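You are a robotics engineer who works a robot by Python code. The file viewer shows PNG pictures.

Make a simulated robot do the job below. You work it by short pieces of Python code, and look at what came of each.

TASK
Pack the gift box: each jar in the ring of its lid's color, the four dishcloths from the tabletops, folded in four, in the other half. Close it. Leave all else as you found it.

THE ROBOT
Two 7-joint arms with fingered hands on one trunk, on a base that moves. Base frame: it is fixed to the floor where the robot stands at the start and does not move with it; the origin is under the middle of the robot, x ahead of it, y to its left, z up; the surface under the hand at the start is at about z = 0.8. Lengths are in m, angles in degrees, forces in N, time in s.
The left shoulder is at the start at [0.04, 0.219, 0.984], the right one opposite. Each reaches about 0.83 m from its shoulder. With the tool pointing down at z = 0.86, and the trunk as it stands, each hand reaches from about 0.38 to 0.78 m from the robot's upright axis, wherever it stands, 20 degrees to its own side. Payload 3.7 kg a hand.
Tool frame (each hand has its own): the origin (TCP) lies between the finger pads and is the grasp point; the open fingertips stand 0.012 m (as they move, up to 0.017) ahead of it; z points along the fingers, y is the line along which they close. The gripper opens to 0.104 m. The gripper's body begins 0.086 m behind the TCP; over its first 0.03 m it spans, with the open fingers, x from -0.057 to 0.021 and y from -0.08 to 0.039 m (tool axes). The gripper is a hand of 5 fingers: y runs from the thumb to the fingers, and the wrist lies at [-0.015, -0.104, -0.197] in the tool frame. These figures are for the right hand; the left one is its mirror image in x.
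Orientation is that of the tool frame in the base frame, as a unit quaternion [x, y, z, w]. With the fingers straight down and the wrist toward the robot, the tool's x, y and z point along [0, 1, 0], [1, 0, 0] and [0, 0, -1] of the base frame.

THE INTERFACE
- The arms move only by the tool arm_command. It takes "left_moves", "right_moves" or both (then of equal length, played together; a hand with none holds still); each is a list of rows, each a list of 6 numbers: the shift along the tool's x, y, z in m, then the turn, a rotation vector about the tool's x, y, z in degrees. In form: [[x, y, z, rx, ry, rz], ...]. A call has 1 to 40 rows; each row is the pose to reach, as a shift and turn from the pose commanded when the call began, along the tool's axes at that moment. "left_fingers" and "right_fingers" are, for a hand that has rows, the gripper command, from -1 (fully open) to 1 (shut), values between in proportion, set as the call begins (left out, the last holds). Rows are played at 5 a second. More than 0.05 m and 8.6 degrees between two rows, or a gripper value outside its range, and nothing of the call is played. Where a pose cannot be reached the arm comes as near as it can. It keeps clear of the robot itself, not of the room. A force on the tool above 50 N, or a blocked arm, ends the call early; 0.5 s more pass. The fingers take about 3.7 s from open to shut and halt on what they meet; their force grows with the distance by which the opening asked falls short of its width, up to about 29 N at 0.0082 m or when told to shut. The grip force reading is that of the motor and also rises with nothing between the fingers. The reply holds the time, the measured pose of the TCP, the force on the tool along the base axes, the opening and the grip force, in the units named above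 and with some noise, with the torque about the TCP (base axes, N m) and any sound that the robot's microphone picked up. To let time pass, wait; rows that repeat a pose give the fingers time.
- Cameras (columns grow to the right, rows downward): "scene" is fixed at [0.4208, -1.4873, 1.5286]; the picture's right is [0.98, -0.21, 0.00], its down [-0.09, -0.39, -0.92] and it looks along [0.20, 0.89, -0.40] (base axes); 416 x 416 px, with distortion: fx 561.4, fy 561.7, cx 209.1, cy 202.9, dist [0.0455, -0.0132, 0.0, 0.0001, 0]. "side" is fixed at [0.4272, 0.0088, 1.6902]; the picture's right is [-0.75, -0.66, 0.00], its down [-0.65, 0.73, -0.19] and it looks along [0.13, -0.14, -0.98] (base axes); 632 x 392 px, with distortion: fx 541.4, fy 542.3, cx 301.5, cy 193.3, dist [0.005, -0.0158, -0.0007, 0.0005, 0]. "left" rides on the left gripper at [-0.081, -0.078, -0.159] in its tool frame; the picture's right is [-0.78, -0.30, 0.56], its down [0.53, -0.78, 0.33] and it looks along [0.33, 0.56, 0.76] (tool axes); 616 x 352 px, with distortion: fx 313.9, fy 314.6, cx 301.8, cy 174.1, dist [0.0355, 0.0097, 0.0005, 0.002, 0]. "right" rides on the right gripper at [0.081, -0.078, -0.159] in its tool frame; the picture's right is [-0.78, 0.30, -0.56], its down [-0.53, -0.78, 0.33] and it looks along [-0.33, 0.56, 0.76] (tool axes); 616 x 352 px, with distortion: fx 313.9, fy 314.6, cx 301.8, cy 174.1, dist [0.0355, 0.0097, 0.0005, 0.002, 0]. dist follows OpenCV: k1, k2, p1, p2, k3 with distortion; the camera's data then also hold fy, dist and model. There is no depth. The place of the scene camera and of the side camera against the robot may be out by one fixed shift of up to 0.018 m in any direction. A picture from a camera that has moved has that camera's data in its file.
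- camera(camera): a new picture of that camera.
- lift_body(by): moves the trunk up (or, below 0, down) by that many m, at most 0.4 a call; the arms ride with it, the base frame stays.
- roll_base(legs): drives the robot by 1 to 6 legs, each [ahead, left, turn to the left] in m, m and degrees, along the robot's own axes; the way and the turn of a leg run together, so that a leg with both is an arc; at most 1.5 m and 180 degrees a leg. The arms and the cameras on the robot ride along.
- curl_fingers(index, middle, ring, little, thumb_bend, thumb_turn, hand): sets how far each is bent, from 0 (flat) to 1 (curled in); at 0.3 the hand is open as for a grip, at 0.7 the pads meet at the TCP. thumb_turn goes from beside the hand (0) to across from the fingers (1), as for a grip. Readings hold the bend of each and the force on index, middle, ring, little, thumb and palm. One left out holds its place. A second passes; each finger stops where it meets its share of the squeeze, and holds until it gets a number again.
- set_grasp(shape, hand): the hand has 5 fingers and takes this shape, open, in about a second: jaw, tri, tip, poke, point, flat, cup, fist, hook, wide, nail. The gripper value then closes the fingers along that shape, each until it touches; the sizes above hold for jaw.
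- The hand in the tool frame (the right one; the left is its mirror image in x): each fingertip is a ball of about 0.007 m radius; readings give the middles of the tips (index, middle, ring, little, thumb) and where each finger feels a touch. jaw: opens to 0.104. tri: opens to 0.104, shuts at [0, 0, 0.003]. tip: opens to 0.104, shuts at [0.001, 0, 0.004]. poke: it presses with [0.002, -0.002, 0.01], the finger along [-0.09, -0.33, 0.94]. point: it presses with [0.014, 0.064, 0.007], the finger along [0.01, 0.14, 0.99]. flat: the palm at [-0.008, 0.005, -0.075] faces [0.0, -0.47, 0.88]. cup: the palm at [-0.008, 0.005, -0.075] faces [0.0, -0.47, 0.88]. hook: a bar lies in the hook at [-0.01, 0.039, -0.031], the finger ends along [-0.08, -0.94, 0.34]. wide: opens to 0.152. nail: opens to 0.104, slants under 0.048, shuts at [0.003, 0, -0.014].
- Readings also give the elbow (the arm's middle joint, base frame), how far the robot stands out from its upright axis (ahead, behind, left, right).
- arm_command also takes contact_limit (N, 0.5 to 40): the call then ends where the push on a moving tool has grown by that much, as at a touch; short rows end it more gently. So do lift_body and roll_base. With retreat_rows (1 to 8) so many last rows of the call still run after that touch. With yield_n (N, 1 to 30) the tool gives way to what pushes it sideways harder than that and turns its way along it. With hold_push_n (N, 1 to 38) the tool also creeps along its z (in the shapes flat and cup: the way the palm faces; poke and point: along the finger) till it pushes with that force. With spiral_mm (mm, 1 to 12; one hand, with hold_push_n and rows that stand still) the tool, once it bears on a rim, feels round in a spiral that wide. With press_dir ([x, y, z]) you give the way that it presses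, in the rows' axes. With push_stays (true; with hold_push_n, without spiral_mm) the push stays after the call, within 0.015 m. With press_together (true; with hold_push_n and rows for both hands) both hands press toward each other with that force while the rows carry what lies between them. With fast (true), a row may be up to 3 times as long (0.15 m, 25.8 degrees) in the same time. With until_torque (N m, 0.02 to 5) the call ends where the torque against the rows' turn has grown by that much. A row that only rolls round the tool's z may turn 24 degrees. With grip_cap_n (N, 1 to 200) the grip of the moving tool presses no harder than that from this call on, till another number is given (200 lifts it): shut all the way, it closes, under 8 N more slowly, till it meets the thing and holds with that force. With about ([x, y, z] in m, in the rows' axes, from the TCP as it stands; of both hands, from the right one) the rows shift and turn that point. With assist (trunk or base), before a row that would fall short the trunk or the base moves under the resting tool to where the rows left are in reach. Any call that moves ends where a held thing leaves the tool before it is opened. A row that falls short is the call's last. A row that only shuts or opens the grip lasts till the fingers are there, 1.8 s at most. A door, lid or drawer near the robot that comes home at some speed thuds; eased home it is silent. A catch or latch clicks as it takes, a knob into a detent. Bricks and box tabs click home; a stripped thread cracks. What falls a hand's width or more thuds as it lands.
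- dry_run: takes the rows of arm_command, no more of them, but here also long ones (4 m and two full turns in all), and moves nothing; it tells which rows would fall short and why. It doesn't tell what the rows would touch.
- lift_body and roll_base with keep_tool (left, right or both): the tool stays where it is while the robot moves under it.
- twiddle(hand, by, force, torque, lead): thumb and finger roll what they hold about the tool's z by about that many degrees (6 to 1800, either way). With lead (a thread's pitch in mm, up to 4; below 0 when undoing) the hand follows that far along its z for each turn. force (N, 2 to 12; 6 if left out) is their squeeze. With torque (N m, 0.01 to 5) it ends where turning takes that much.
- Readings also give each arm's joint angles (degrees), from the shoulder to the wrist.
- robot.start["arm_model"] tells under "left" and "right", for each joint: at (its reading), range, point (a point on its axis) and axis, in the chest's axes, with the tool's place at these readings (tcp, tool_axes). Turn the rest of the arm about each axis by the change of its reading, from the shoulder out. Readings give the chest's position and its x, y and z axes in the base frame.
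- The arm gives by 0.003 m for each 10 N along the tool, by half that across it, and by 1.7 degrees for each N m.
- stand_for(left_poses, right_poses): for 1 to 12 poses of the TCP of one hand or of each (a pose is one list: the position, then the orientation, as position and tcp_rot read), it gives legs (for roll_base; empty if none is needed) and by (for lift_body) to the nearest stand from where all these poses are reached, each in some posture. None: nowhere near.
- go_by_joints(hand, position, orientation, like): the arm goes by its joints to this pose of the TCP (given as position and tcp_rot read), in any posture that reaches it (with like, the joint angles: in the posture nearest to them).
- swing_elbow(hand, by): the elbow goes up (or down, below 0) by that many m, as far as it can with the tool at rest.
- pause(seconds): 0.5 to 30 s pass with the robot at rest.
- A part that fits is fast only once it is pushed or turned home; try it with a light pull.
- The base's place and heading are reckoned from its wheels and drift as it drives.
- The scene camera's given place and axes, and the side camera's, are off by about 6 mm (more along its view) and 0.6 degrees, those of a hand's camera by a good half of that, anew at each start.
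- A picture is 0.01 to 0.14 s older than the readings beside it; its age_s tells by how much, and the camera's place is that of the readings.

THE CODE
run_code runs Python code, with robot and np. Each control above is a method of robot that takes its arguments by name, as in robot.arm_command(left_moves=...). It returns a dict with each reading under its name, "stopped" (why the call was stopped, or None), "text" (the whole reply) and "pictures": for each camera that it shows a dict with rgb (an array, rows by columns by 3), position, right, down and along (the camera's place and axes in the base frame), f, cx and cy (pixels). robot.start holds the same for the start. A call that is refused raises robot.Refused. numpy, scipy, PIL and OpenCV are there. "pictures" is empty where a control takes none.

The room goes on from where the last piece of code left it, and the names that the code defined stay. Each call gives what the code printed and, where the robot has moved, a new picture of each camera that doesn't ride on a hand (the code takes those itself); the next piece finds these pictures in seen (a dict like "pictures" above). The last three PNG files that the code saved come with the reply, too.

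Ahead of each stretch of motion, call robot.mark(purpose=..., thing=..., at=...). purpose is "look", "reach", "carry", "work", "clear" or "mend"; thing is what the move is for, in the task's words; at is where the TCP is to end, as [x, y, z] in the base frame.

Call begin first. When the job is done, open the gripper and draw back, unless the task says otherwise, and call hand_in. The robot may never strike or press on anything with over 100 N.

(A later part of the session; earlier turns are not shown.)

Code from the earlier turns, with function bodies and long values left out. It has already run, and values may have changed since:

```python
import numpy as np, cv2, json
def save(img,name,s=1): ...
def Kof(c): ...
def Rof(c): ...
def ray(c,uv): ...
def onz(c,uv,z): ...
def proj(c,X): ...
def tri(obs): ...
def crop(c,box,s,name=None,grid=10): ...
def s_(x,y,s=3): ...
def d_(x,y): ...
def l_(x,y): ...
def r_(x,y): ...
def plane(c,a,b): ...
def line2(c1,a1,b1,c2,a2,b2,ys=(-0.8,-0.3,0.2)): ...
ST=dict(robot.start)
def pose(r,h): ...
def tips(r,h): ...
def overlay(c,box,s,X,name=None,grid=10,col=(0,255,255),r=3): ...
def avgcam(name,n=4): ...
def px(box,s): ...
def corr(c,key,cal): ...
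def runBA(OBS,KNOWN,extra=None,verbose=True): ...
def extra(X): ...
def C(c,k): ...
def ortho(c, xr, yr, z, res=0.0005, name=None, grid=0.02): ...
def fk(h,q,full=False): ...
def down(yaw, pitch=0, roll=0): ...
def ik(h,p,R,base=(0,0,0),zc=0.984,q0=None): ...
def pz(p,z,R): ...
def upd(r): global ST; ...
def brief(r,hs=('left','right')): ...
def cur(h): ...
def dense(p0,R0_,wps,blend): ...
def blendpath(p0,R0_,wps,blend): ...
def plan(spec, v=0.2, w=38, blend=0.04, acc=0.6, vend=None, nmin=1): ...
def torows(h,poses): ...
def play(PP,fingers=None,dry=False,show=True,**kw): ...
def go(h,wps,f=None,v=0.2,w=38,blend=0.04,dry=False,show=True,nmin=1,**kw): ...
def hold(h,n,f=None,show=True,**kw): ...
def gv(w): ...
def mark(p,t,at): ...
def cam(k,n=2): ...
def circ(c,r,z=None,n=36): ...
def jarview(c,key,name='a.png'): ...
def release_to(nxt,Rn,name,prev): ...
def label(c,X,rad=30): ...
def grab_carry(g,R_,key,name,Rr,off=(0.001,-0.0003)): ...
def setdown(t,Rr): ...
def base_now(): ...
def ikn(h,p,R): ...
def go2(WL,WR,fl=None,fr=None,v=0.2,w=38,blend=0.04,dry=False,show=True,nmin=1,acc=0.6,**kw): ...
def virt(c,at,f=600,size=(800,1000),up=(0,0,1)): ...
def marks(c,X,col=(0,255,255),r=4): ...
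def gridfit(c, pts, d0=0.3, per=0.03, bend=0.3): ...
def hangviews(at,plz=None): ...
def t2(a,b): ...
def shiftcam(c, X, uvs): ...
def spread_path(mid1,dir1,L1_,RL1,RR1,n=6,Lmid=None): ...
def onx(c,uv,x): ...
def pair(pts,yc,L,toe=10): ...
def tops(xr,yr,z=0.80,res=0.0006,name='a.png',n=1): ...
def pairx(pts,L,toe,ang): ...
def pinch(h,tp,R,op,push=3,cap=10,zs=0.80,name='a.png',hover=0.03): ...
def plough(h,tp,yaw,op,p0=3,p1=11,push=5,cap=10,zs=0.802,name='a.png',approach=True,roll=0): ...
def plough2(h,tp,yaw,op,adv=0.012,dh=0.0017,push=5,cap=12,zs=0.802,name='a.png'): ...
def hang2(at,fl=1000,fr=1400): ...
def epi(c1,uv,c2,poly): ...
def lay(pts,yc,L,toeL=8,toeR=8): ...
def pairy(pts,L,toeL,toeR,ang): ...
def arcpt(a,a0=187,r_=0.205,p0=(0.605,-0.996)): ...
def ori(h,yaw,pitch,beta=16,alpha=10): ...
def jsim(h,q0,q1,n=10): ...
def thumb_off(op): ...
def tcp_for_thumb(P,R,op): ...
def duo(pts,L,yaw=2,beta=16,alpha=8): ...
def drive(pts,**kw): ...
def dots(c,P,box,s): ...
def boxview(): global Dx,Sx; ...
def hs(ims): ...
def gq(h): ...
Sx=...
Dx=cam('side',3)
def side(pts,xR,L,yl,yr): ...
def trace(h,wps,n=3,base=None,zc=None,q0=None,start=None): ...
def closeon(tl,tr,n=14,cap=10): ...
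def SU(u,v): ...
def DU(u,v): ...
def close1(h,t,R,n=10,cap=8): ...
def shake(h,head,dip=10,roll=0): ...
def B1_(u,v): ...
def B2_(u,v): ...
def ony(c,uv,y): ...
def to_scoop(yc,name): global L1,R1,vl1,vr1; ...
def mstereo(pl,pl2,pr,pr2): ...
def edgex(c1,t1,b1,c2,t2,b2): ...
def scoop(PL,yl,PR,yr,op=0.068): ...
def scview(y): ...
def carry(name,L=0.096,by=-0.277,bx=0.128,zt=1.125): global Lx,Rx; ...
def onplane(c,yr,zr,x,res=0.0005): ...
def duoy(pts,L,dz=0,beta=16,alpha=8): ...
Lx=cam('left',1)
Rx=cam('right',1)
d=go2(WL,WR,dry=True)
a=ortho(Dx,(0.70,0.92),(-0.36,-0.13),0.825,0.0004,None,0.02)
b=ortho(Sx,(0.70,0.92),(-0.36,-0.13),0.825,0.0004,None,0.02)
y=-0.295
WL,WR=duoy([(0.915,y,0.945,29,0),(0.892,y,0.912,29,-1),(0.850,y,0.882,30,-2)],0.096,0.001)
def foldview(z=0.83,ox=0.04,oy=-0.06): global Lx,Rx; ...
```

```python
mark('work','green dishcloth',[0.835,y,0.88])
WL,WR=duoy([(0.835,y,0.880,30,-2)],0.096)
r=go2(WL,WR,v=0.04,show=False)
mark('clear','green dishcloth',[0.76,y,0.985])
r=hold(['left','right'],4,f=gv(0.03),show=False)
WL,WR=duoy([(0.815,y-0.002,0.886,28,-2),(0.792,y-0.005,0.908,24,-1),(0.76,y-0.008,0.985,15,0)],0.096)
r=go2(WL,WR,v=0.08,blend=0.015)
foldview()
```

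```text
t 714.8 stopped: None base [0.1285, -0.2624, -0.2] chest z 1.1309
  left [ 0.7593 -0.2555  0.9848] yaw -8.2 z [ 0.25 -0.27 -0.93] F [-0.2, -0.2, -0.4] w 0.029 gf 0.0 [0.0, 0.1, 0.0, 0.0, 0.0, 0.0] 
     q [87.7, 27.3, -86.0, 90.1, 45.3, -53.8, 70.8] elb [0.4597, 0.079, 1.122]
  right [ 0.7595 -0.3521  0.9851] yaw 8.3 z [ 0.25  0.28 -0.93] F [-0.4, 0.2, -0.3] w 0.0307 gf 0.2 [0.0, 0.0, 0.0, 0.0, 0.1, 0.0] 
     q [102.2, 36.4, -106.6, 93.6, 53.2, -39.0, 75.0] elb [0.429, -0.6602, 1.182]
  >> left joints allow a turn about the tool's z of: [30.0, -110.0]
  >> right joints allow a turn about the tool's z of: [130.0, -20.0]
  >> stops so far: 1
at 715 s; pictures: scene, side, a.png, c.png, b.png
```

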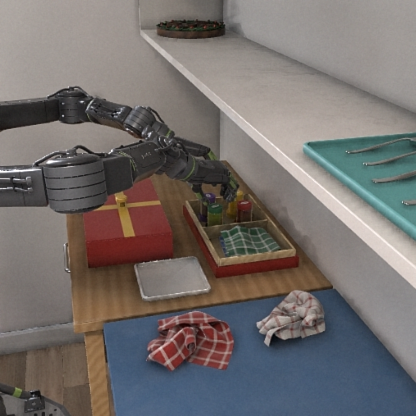

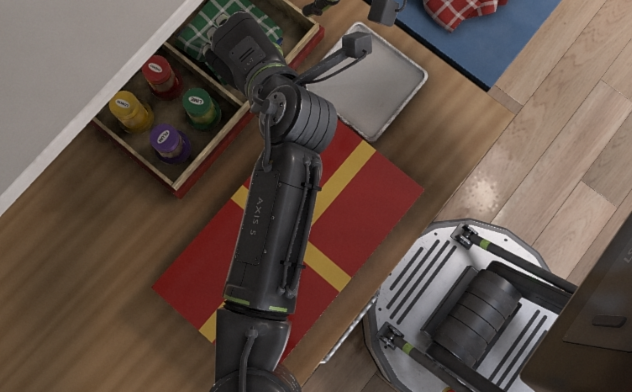

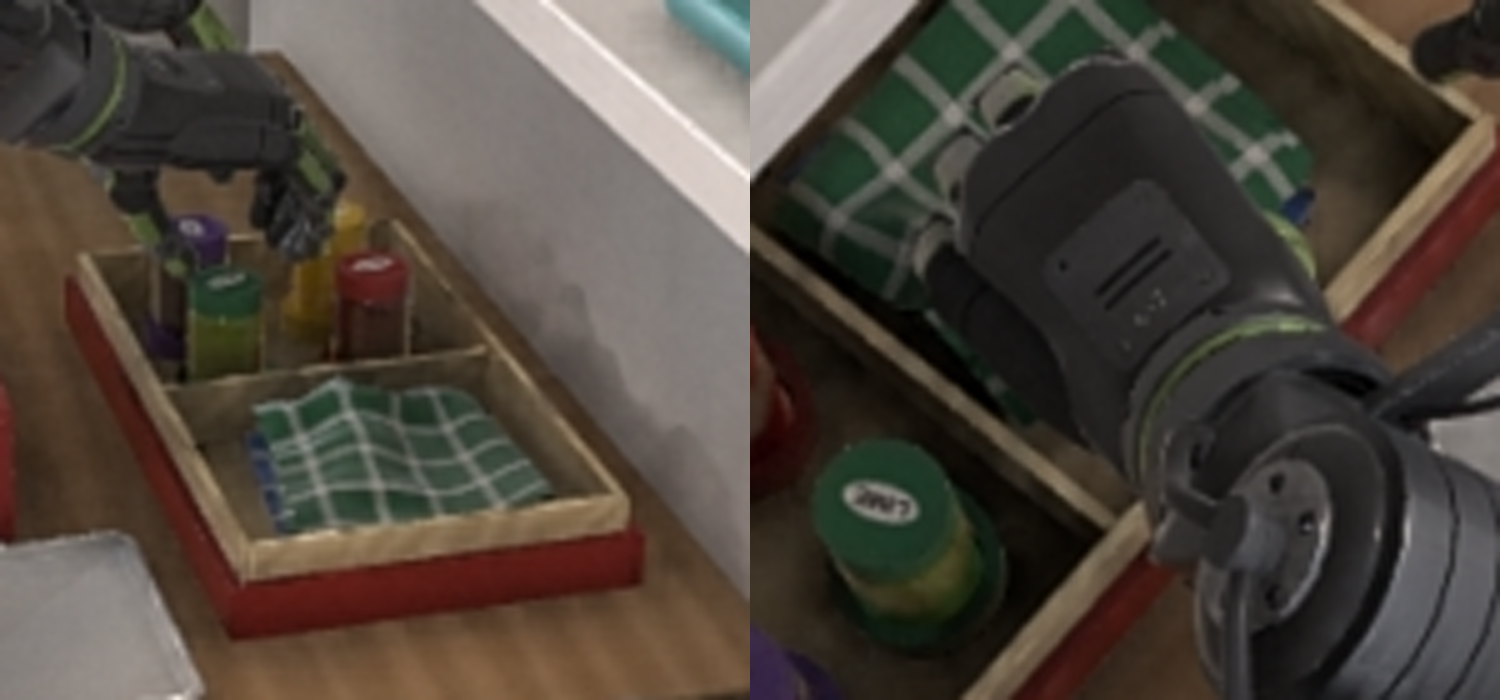

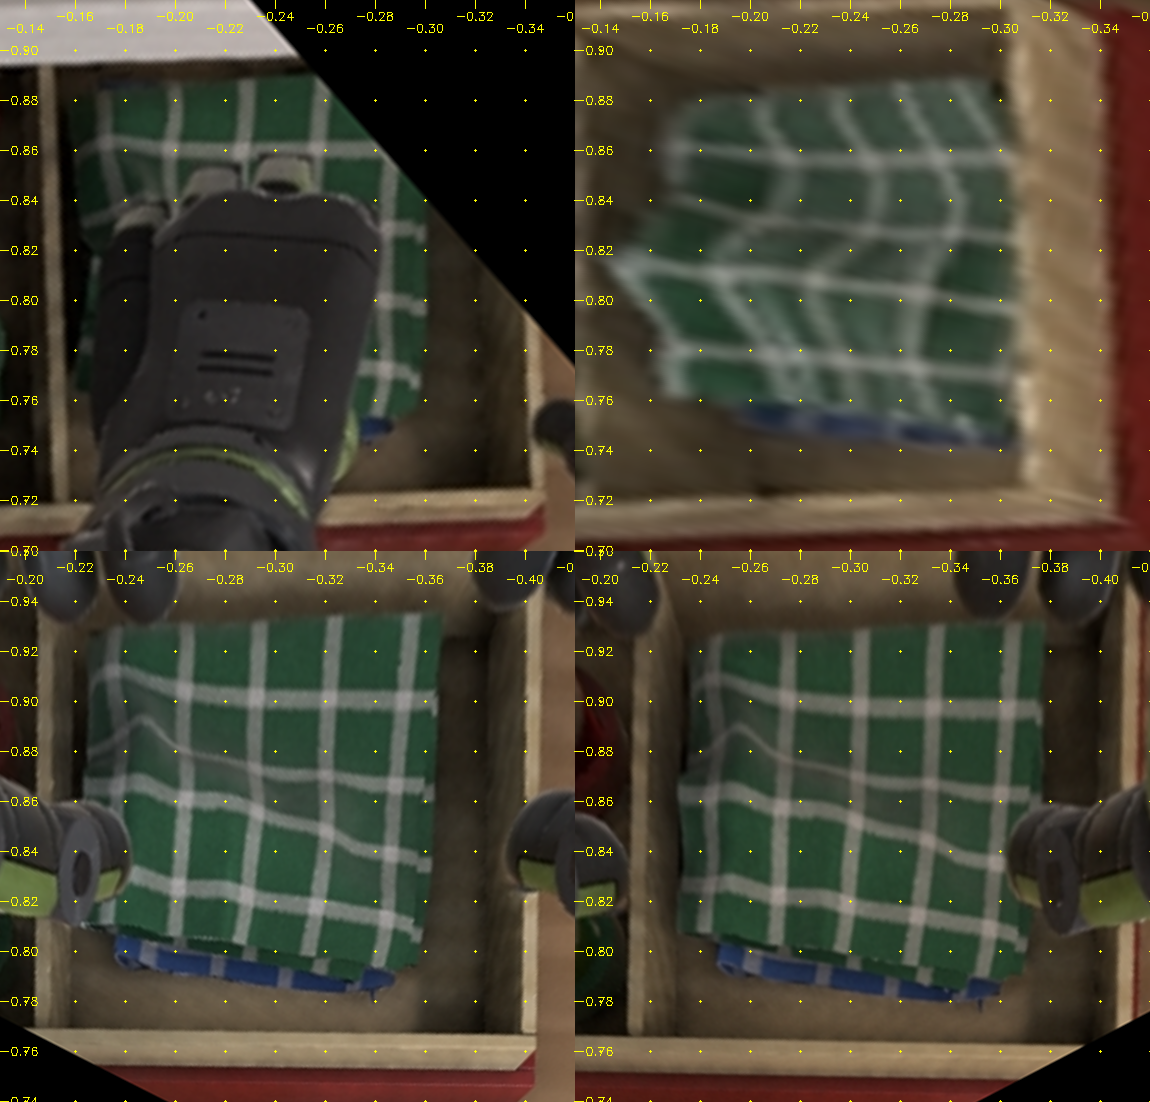

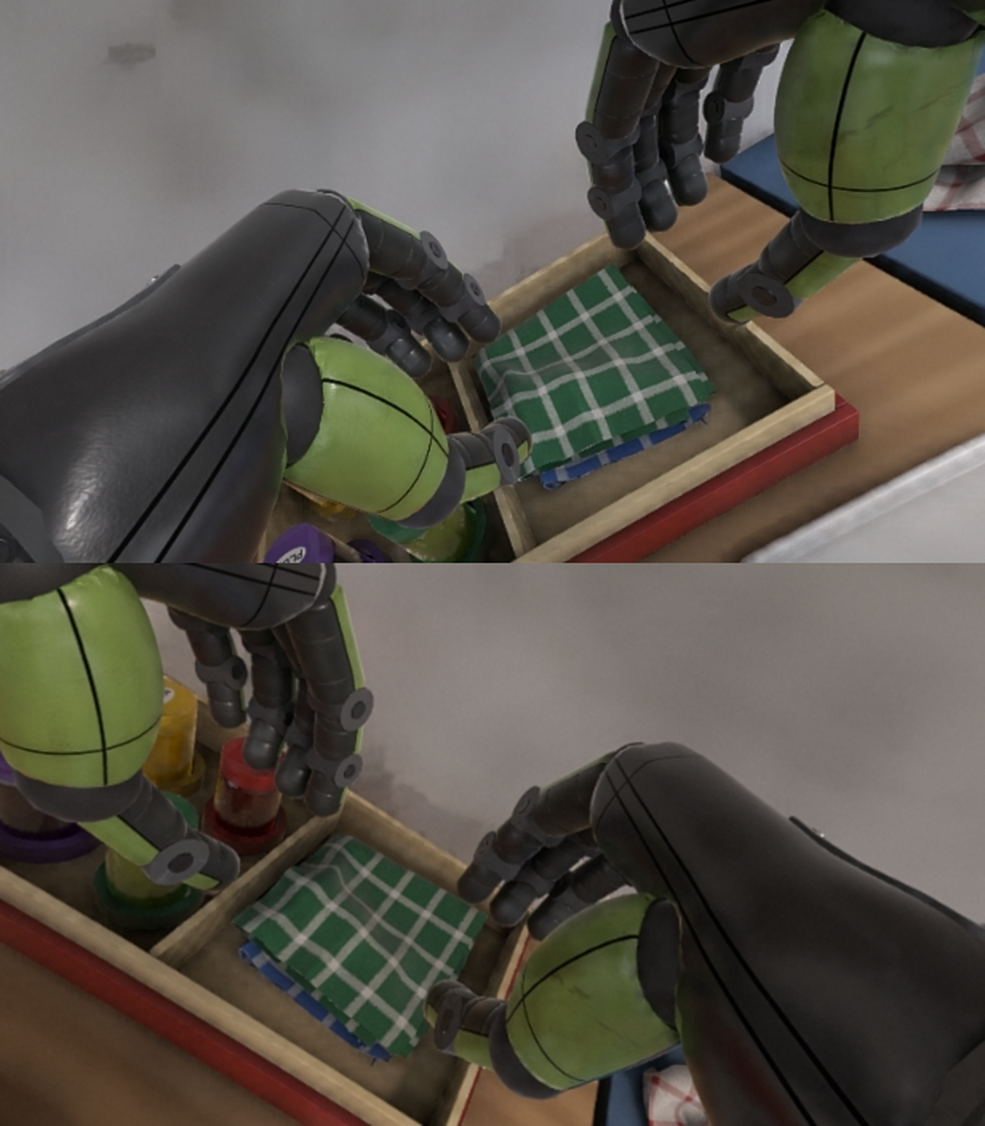

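```python
b=base_now()
mark('reach','red dishcloth',[0.52,-0.68,1.0])
r=go2([((b[0]+0.45,b[1]+0.11,1.0),down(-10,0))],[((b[0]+0.45,b[1]-0.11,1.0),down(10,0))],fl=gv(0.035),fr=gv(0.04),v=0.2,show=False)
r=drive([(0.09,-0.42,0),(0.07,-0.67,0)])
Lg,Rg=tops((0.46,0.78),(-0.80,-0.48),0.81,0.0005,'a.png',3)
S=cam('scene',2)
save(np.vstack([Lg['rgb'],Rg['rgb']]),'b.png',1.6)
```

```text
t 720.2 stopped: None base [0.0687, -0.6794, 0.5] chest z 1.1311
  left [ 0.5193 -0.5673  1.0007] yaw -9.7 z [-0.  0. -1.] F [-0.5, -1.3, -0.2] w 0.0337 gf 0.0 [0.0, 0.1, 0.1, 0.0, 0.0, 0.0] 
     q [98.1, 44.0, -85.2, 123.2, 65.7, -82.9, 70.6] elb [0.3449, -0.2529, 1.168]
  right [ 0.5213 -0.7882  1.    ] yaw 10.4 z [ 0.  0. -1.] F [0.2, 0.2, -0.4] w 0.0409 gf 0.0 [0.1, 0.1, 0.0, 0.0, 0.0, 0.0] 
     q [118.9, 42.3, -109.4, 123.2, 71.6, -67.0, 76.4] elb [0.3289, -1.0971, 1.245]
  >> stops so far: 1
at 720 s; pictures: scene, side, a.png, b.png
```

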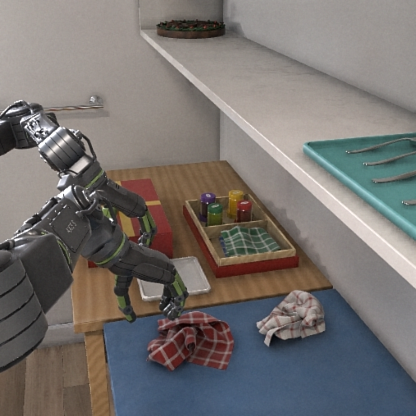

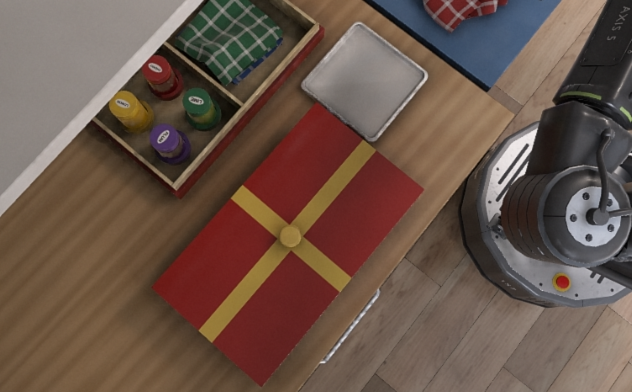

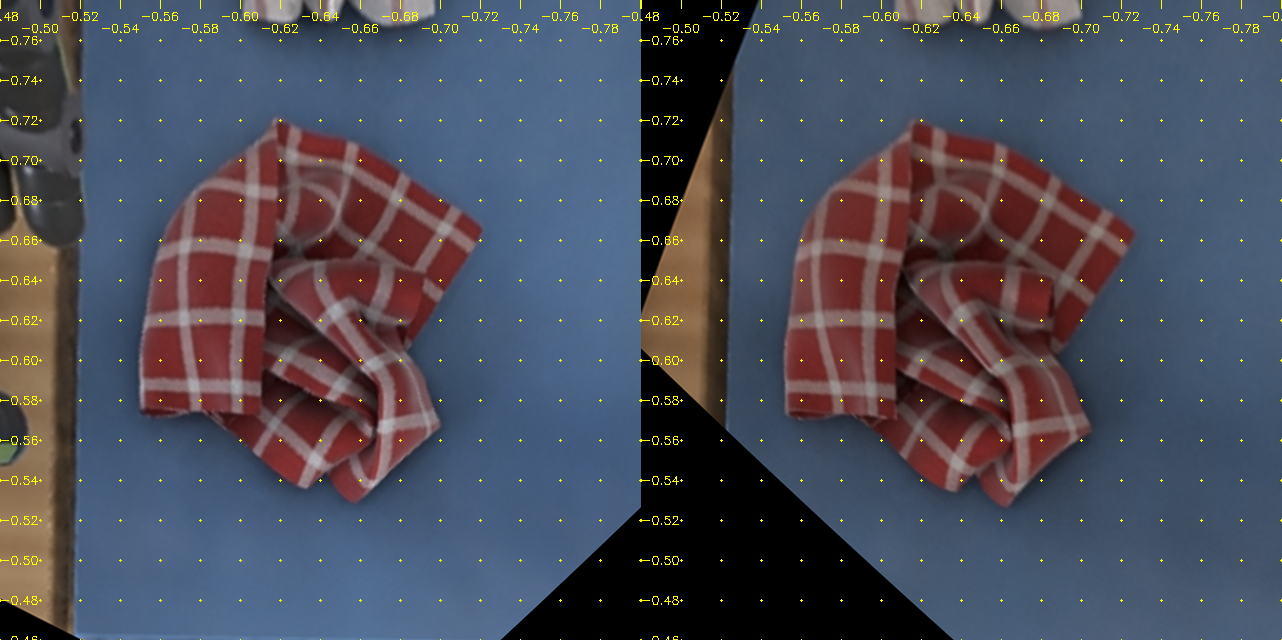

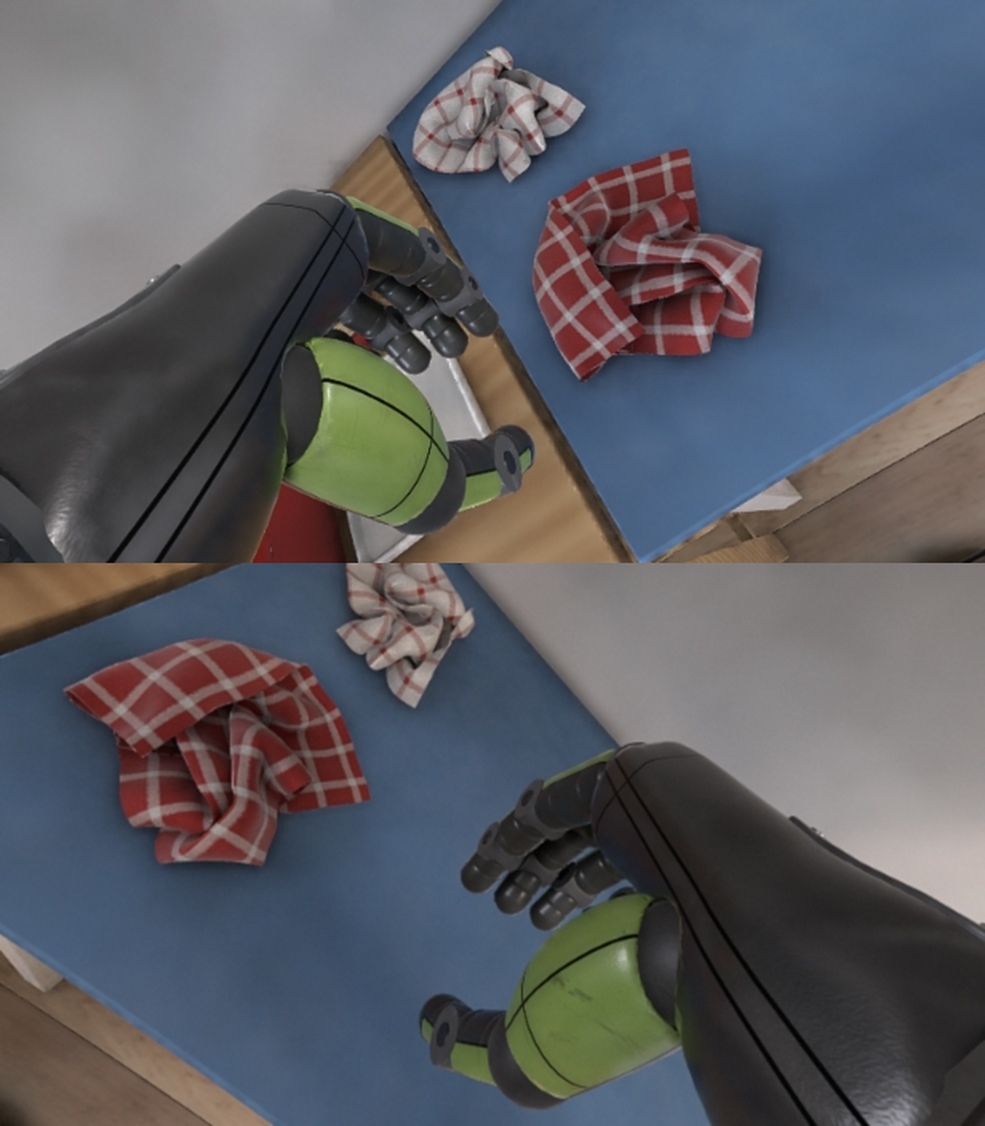

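```python
at=(0.62,-0.635,0.81)
vl=virt(Lg,at,1700,(750,900),up=(1,0,0));vr=virt(Rg,at,1700,(750,900),up=(1,0,0))
save(np.hstack([vl['rgb'],vr['rgb']]),'a.png')
at=(0.85,-0.62,0.82)
wl=virt(Lg,at,2000,(750,750),up=(1,0,0));wr=virt(Rg,at,2000,(750,750),up=(1,0,0))
save(np.hstack([wl['rgb'],wr['rgb']]),'b.png')
print(Lg['position'],Rg['position'])
```

```text
[ 0.4299 -0.6378  1.1569] [ 0.4312 -0.7237  1.1579]
at 720 s; pictures: a.png, b.png
```

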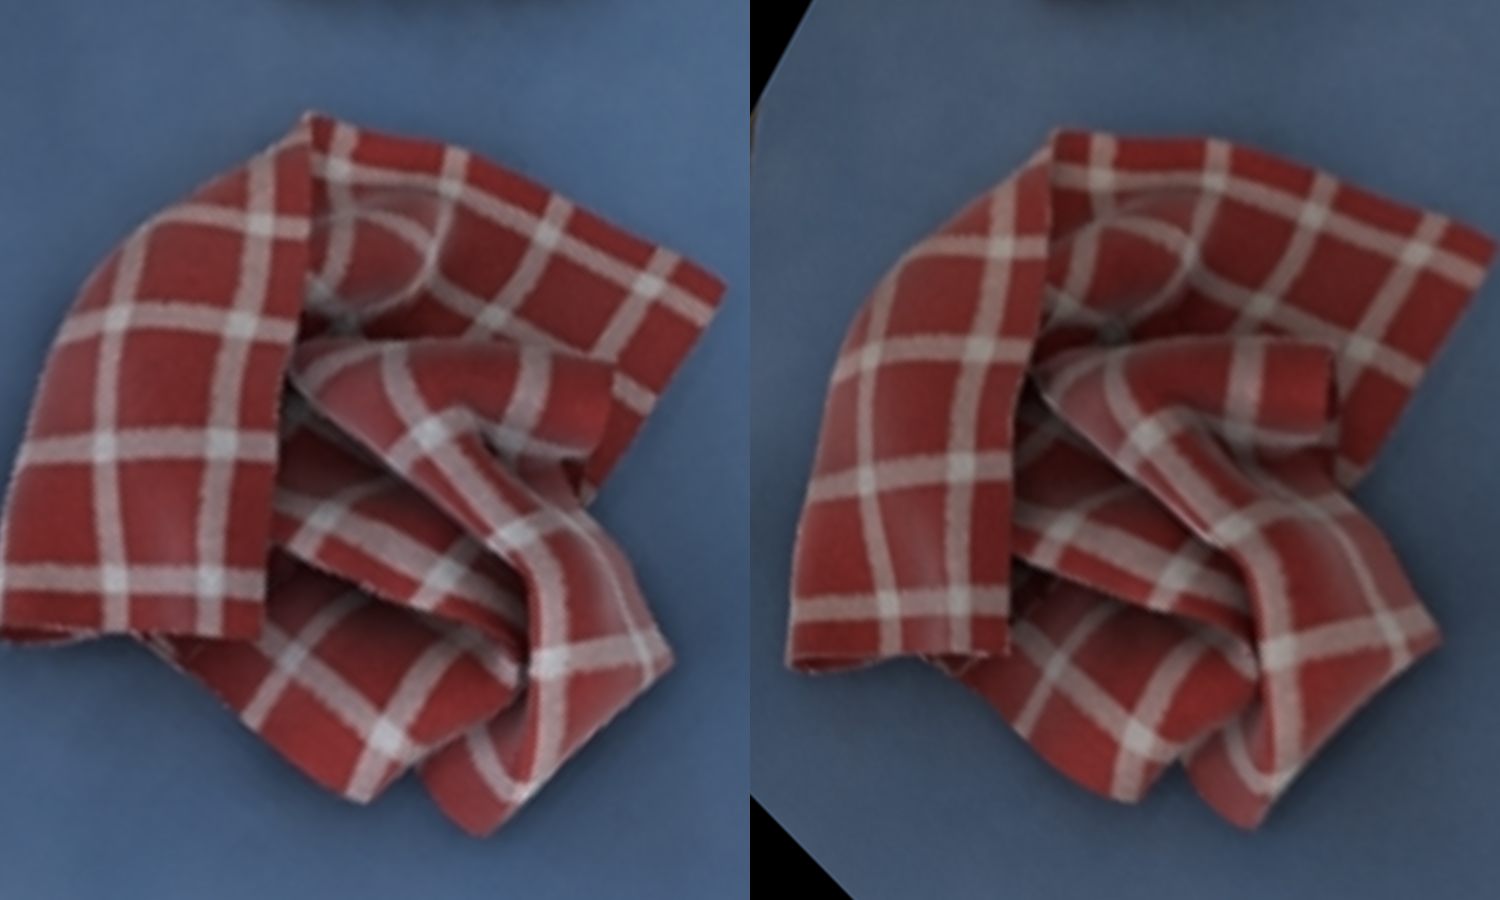

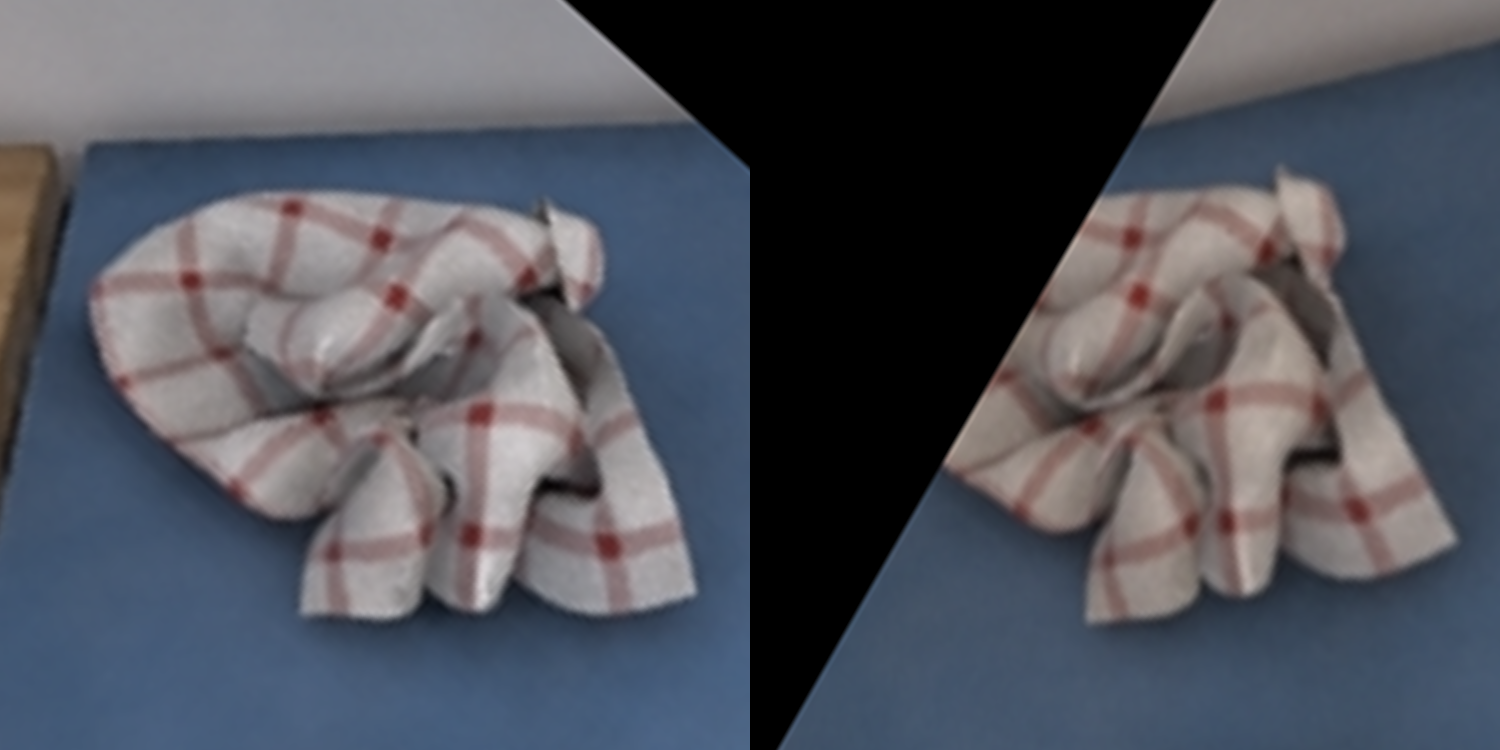

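```python
P={'A':((726,284),(1497,243)),'Ax':((650,288),(1422,252)),'D':((263,637),(1008,654)),'Dx':((210,580),(958,602)),'Dx2':((116,581),(888,605)),'De1':((208,635),(960,655)),'De2':((115,628),(892,655)),'Dx3':((222,445),(960,466)),'fold':((2,640),(787,667)),'u1':((292,656),(1053,668)),'u2':((388,741),(1137,742)),'u3':((326,520),(1062,527)),'B':((675,658),(1443,640)),'Bx':((548,661),(1279,655))}
Q={}
for k,(u1,u2) in P.items():
    X,e=tri([(vl,u1),(vr,(u2[0]-750,u2[1]))]);Q[k]=X
o=(vl['position']+vr['position'])/2;sc_=(o[2]-0.803)/(o[2]-Q['Ax'][2]);print(sc_)
for k,X in Q.items(): print(k,X.round(4),(o+(X-o)*sc_).round(4))
```

```text
0.9426803494795005
A [ 0.6813 -0.7269  0.7858] [ 0.667  -0.7242  0.8071]
Ax [ 0.6839 -0.7077  0.7815] [ 0.6694 -0.7062  0.803 ]
D [ 0.5669 -0.6115  0.8228] [ 0.559  -0.6155  0.842 ]
Dx [ 0.5796 -0.5998  0.8245] [ 0.571  -0.6045  0.8435]
Dx2 [ 0.5863 -0.5772  0.8104] [ 0.5774 -0.5831  0.8303]
De1 [ 0.5683 -0.5996  0.8209] [ 0.5604 -0.6043  0.8402]
De2 [ 0.576  -0.5771  0.8061] [ 0.5677 -0.5831  0.8262]
Dx3 [ 0.6089 -0.6018  0.8325] [ 0.5987 -0.6063  0.8511]
fold [ 0.572  -0.5535  0.8118] [ 0.5639 -0.5608  0.8316]
u1 [ 0.5694 -0.6167  0.8056] [ 0.5614 -0.6204  0.8257]
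u2 [ 0.5482 -0.6378  0.8108] [ 0.5415 -0.6403  0.8307]
u3 [ 0.5937 -0.6245  0.8262] [ 0.5844 -0.6277  0.8451]
B [ 0.5747 -0.7041  0.7888] [ 0.5665 -0.7028  0.81  ]
Bx [ 0.5615 -0.6715  0.8217] [ 0.554 -0.672  0.841]
at 720 s; pictures: none, as the robot has not moved
```

```python
Rr1=down(42,38);op=0.04
p=tcp_for_thumb((0.524,-0.713,0.82),Rr1,op);print(p)
mark('reach','red dishcloth',p.round(3).tolist())
W=[((0.525,-0.725,0.91),down(32,24)),(p,Rr1)]
trace('right',W,3)
d=go('right',W,dry=True);assert 'every row' in d['text']
r=go('right',W,v=0.15)
Ra=cam('right',3);S=cam('scene',3)
va=virt(Ra,(0.555,-0.685,0.82),1200,(1000,750))
save(va['rgb'],'a.png')
print(tips(ST,'right').round(4))
```

```text
[ 0.5391 -0.6994  0.8391]
right [ 0.525 -0.725  0.91 ] [  92.   45. -111.  130.   12.  -51.   88.] 0 [ 0.35 -1.11  1.13]
right [ 0.539 -0.699  0.839] [  67.   46. -104.  117.  -31.  -35.  102.] 0 [ 0.32 -1.11  1.03]
9 every row is in reach
right fingertips at the last pose, as now bent (base frame): [[0.553, -0.678, 0.852], [0.564, -0.691, 0.853], [0.574, -0.705, 0.856], [0.579, -0.72, 0.866], [0.524, -0.712, 0.819]]
t 722.4 stopped: None base [0.0687, -0.6794, 0.5] chest z 1.1304
  right [ 0.539  -0.699   0.8393] yaw 41.9 z [ 0.45  0.41 -0.79] F [-0.7, -0.2, -0.3] w 0.0409 gf 0.1 [0.0, 0.0, 0.0, 0.0, 0.0, 0.0] 
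     q [68.9, 45.6, -106.3, 117.1, -30.2, -35.4, 102.9] elb [0.328, -1.11, 1.041]
  >> right joints allow a turn about the tool's z of: [130.0, -290.0]
  >> stops so far: 1
[[ 0.5529 -0.6789  0.8523]
 [ 0.5641 -0.6918  0.8532]
 [ 0.5746 -0.7048  0.8567]
 [ 0.5795 -0.7196  0.8661]
 [ 0.5234 -0.7128  0.8196]]
at 722 s; pictures: scene, side, a.png
```

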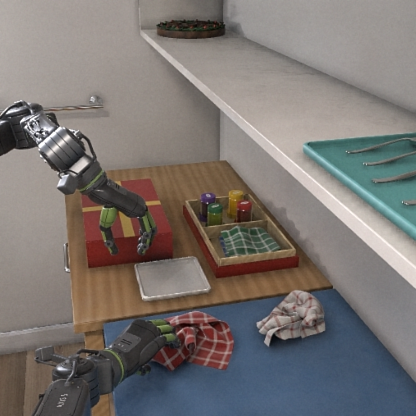

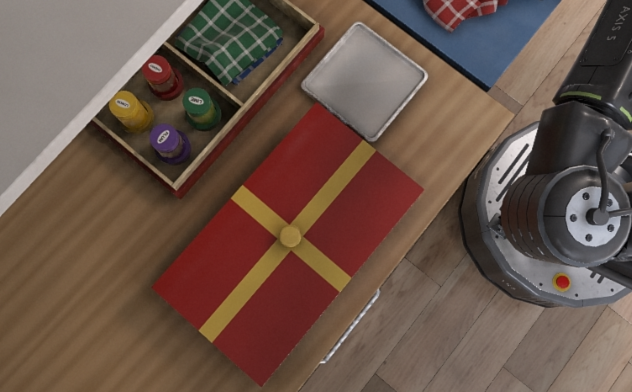

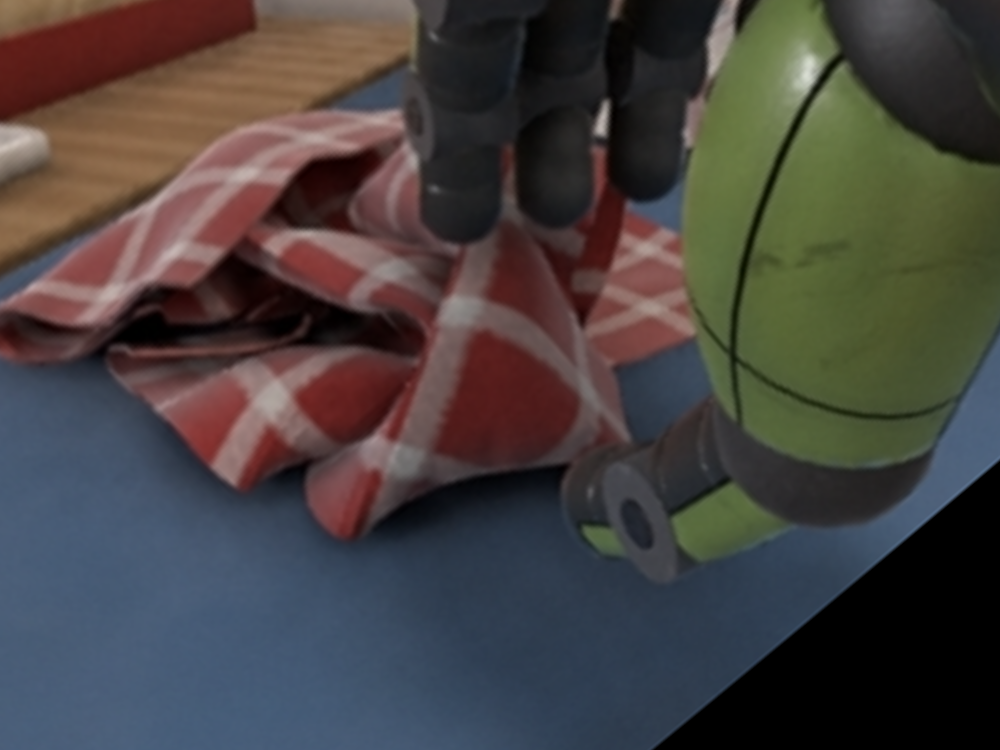

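```python
poly=[(1443-750,640),(1400-750,673),(1365-750,705),(1330-750,741),(1290-750,790),(1255-750,828)]
for uv in [(560,463),(520,469),(480,476),(440,486),(410,497),(380,520),(350,540)]: print(uv,epi(va,uv,vr,poly))
for k,u1,u2 in [('x_c',(590,420),(1395,635)),('x_r',(403,462),(1275,780)),('x_t',(462,313),(1228,533)),('x_m',(425,400),(1279,655))]:
    X,e=tri([(va,u1),(vr,(u2[0]-750,u2[1]))]);print(k,X.round(4),e[0])
print(onz(vr,(1443-750,640),0.805),proj(va,onz(vr,(1443-750,640),0.805)),onz(vr,(1443-750,640),0.815),proj(va,onz(vr,(1443-750,640),0.815)))
```

```text
(560, 463) (array([ 0.5622, -0.6948,  0.7991]), 0.0, array([650., 673.]))
(520, 469) (array([ 0.5568, -0.6885,  0.7997]), 0.0, array([623., 698.]))
(480, 476) (array([ 0.551 , -0.6824,  0.8003]), 0.0, array([596., 725.]))
(440, 486) (array([ 0.5453, -0.6766,  0.8004]), 0.0001, array([571., 752.]))
(410, 497) (array([ 0.5407, -0.6723,  0.7999]), 0.0, array([553., 774.]))
(380, 520) (array([ 0.5375, -0.6676,  0.796 ]), 0.0, array([535., 795.]))
(350, 540) (array([ 0.5343, -0.6628,  0.7927]), 0.0, array([517., 815.]))
x_c [ 0.5693 -0.6968  0.8053] 0.002
x_r [ 0.5383 -0.6697  0.8082] 0.0024
x_t [ 0.5947 -0.6615  0.8127] 0.0018
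x_m [ 0.5653 -0.6678  0.807 ] 0.0017
[ 0.5667 -0.7051  0.805 ] [[618.6705 433.3578]] [ 0.5629 -0.7056  0.815 ] [[619.2054 396.3199]]
at 722 s; pictures: none, as the robot has not moved
```

```python
vb=virt(Ra,(0.57,-0.61,0.825),2400,(1000,700))
vt=virt(Rg,(0.575,-0.61,0.825),2600,(700,700),up=(1,0,0))
save(np.hstack([vb['rgb'],vt['rgb']]),'a.png')
```

```text
at 722 s; pictures: a.png
```

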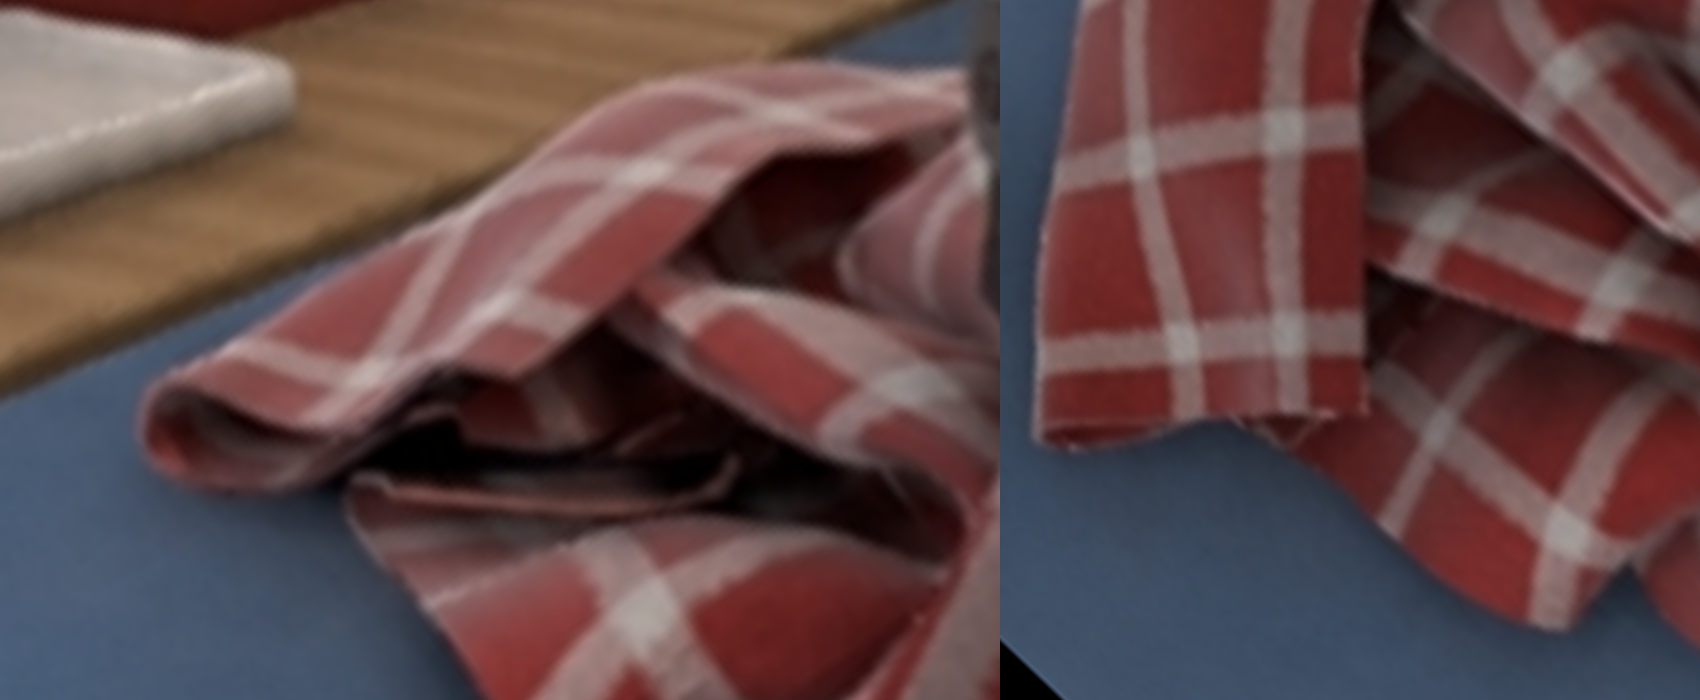

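```python
Rr1=down(42,26)
r=go('right',[(tcp_for_thumb((0.537,-0.702,0.814),Rr1,op),Rr1)],v=0.05,show=False)
r=go('right',[(tcp_for_thumb((0.539,-0.700,0.800),Rr1,op),Rr1)],v=0.02,contact_limit=1.5)
print(tips(ST,'right').round(4))
Ra=cam('right',3)
va=virt(Ra,(0.555,-0.685,0.81),1600,(1000,750))
save(va['rgb'],'a.png')
```

```text
t 724.8 stopped: stopped in row 4 (right hand): the force on the tool changed by as much as was asked; the commanded pose now lies on the row's line, as far along as the tool got base [0.0687, -0.6794, 0.5] chest z 1.1306
  right [ 0.5547 -0.6843  0.8221] yaw 41.9 z [ 0.32  0.29 -0.9 ] F [-0.6, -0.6, 1.9] w 0.0399 gf 0.1 [0.0, 0.1, 0.1, 0.0, 1.8, 0.0] 
     q [81.9, 36.8, -115.5, 112.1, -6.5, -35.1, 95.6] elb [0.3713, -1.072, 1.085]
  >> right joints allow a turn about the tool's z of: [140.0, -310.0]
  >> stops so far: 1
  >> stopped in row 4 (right hand): the force on the tool changed by as much as was asked; the commanded pose now lies on the row's line, as far along as the tool got
[[ 0.5703 -0.6628  0.83  ]
 [ 0.5816 -0.6755  0.8309]
 [ 0.5925 -0.6881  0.8346]
 [ 0.599  -0.7015  0.845 ]
 [ 0.5364 -0.7005  0.8071]]
at 725 s; pictures: scene, side, a.png
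```

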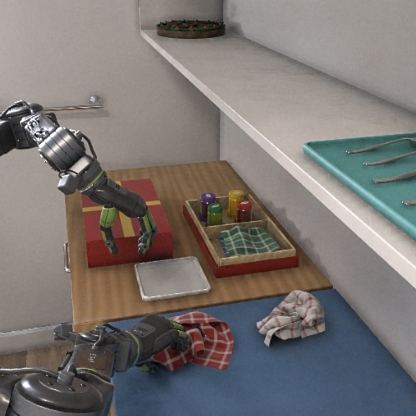

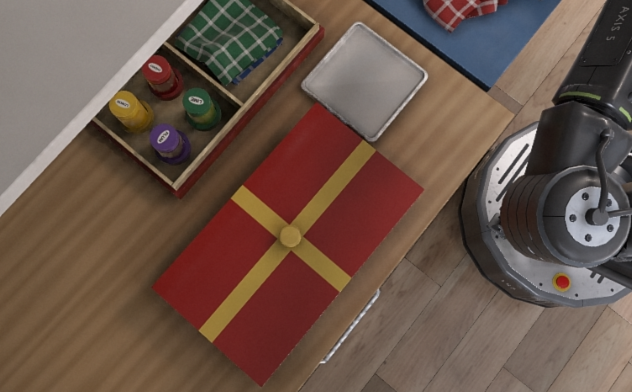

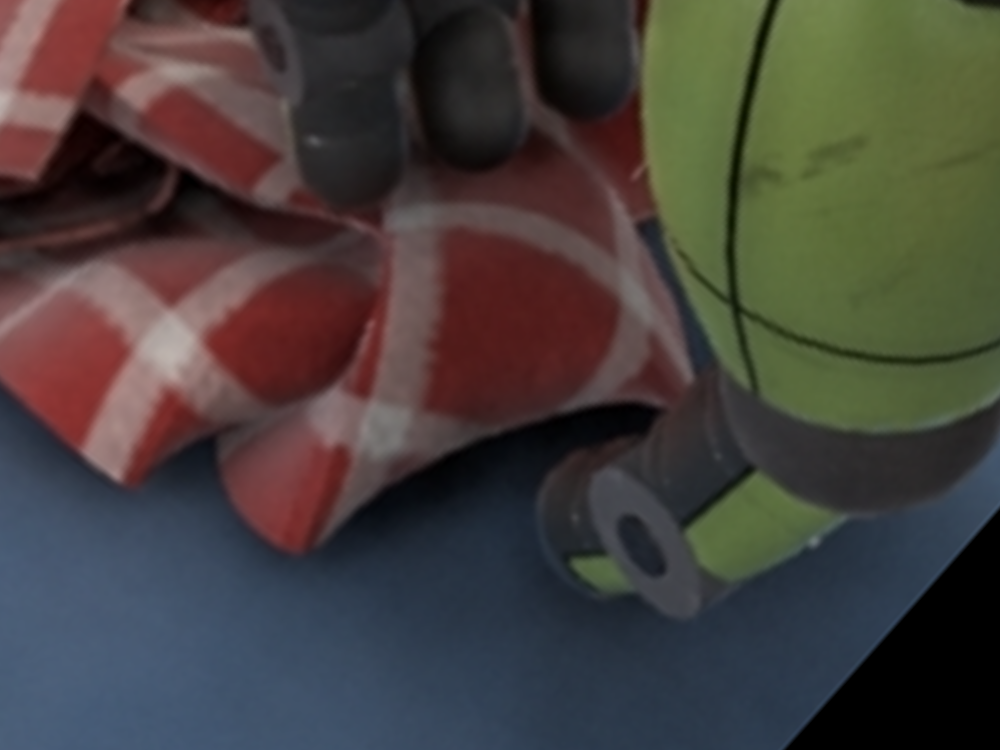

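```python
W=[]
for x,y_,pt in [(0.546,-0.693,31),(0.553,-0.687,40),(0.563,-0.678,48)]:
    R=down(42,pt);W.append((tcp_for_thumb((x,y_,0.8082),R,op),R))
Rr1=W[-1][1]
r=go('right',W,v=0.025,w=15,blend=0.004)
print(tips(ST,'right').round(4))
Ra=cam('right',3)
va=virt(Ra,(0.56,-0.68,0.815),1600,(1000,750))
save(va['rgb'],'a.png')
```

```text
t 726.7 stopped: None base [0.0687, -0.6794, 0.5] chest z 1.1305
  right [ 0.5754 -0.6664  0.8298] yaw 42.5 z [ 0.55  0.5  -0.67] F [-0.4, -0.3, 0.0] w 0.0393 gf 0.1 [0.1, 0.1, 0.1, 0.0, 0.0, 0.0] 
     q [55.1, 39.0, -94.0, 104.4, -53.2, -31.5, 114.6] elb [0.3221, -1.081, 0.9821]
  >> right joints allow a turn about the tool's z of: [180.0, -20.0]
  >> stops so far: 1
[[ 0.5872 -0.648   0.8469]
 [ 0.5983 -0.6609  0.8478]
 [ 0.6083 -0.6744  0.8512]
 [ 0.612  -0.6902  0.8594]
 [ 0.5629 -0.6778  0.8067]]
at 727 s; pictures: scene, side, a.png
```

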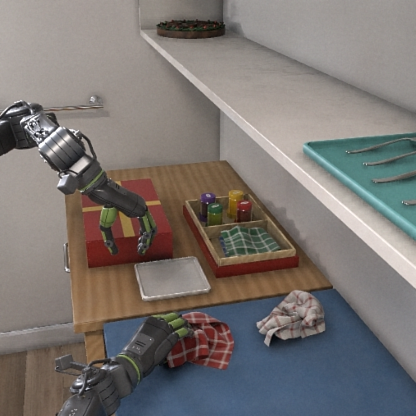

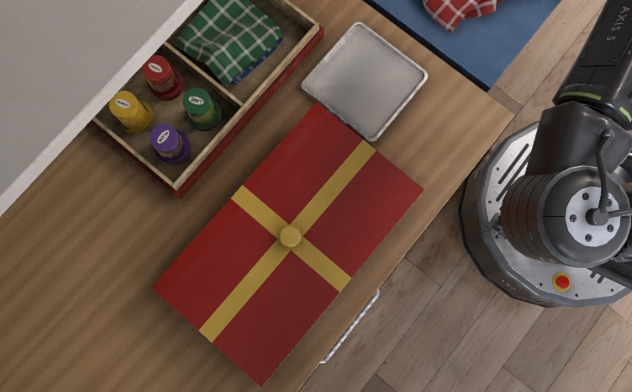

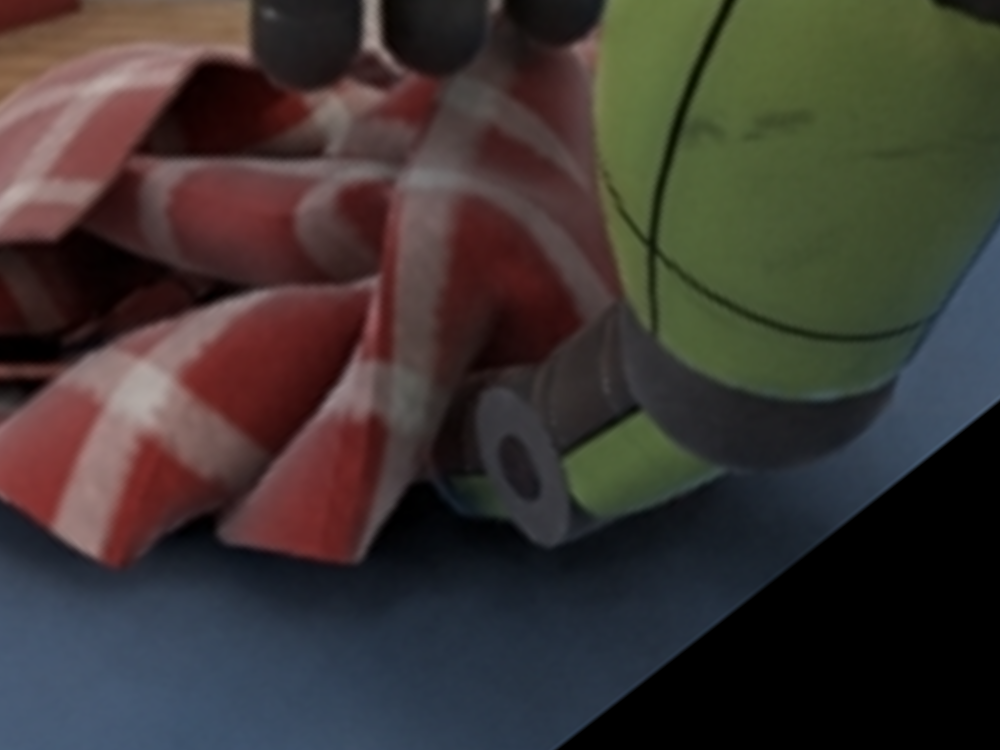

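```python
r=close1('right',(0.562,-0.679,0.812),Rr1,10,8)
print(gq('right'))
Ra=cam('right',3)
va=virt(Ra,(0.56,-0.68,0.815),1400,(1000,750))
save(va['rgb'],'a.png')
```

```text
t 729.3 stopped: None base [0.0687, -0.6794, 0.5] chest z 1.1297
  right [ 0.5653 -0.6762  0.8196] yaw 42.6 z [ 0.55  0.5  -0.67] F [-0.2, 0.0, 0.5] w 0.0 gf 8.2 [0.0, 0.0, 0.1, 0.0, 0.1, 0.0] 
     q [53.5, 40.7, -94.5, 105.3, -56.8, -32.1, 117.0] elb [0.313, -1.0891, 0.9781]
  >> right joints allow a turn about the tool's z of: [180.0, -110.0]
  >> stops so far: 1
{'dy': 0.0155, 'splay': 0.0174, 'di': 0.0161, 'dm': 0.0197, 'gf': 8.2}
at 729 s; pictures: scene, side, a.png
```

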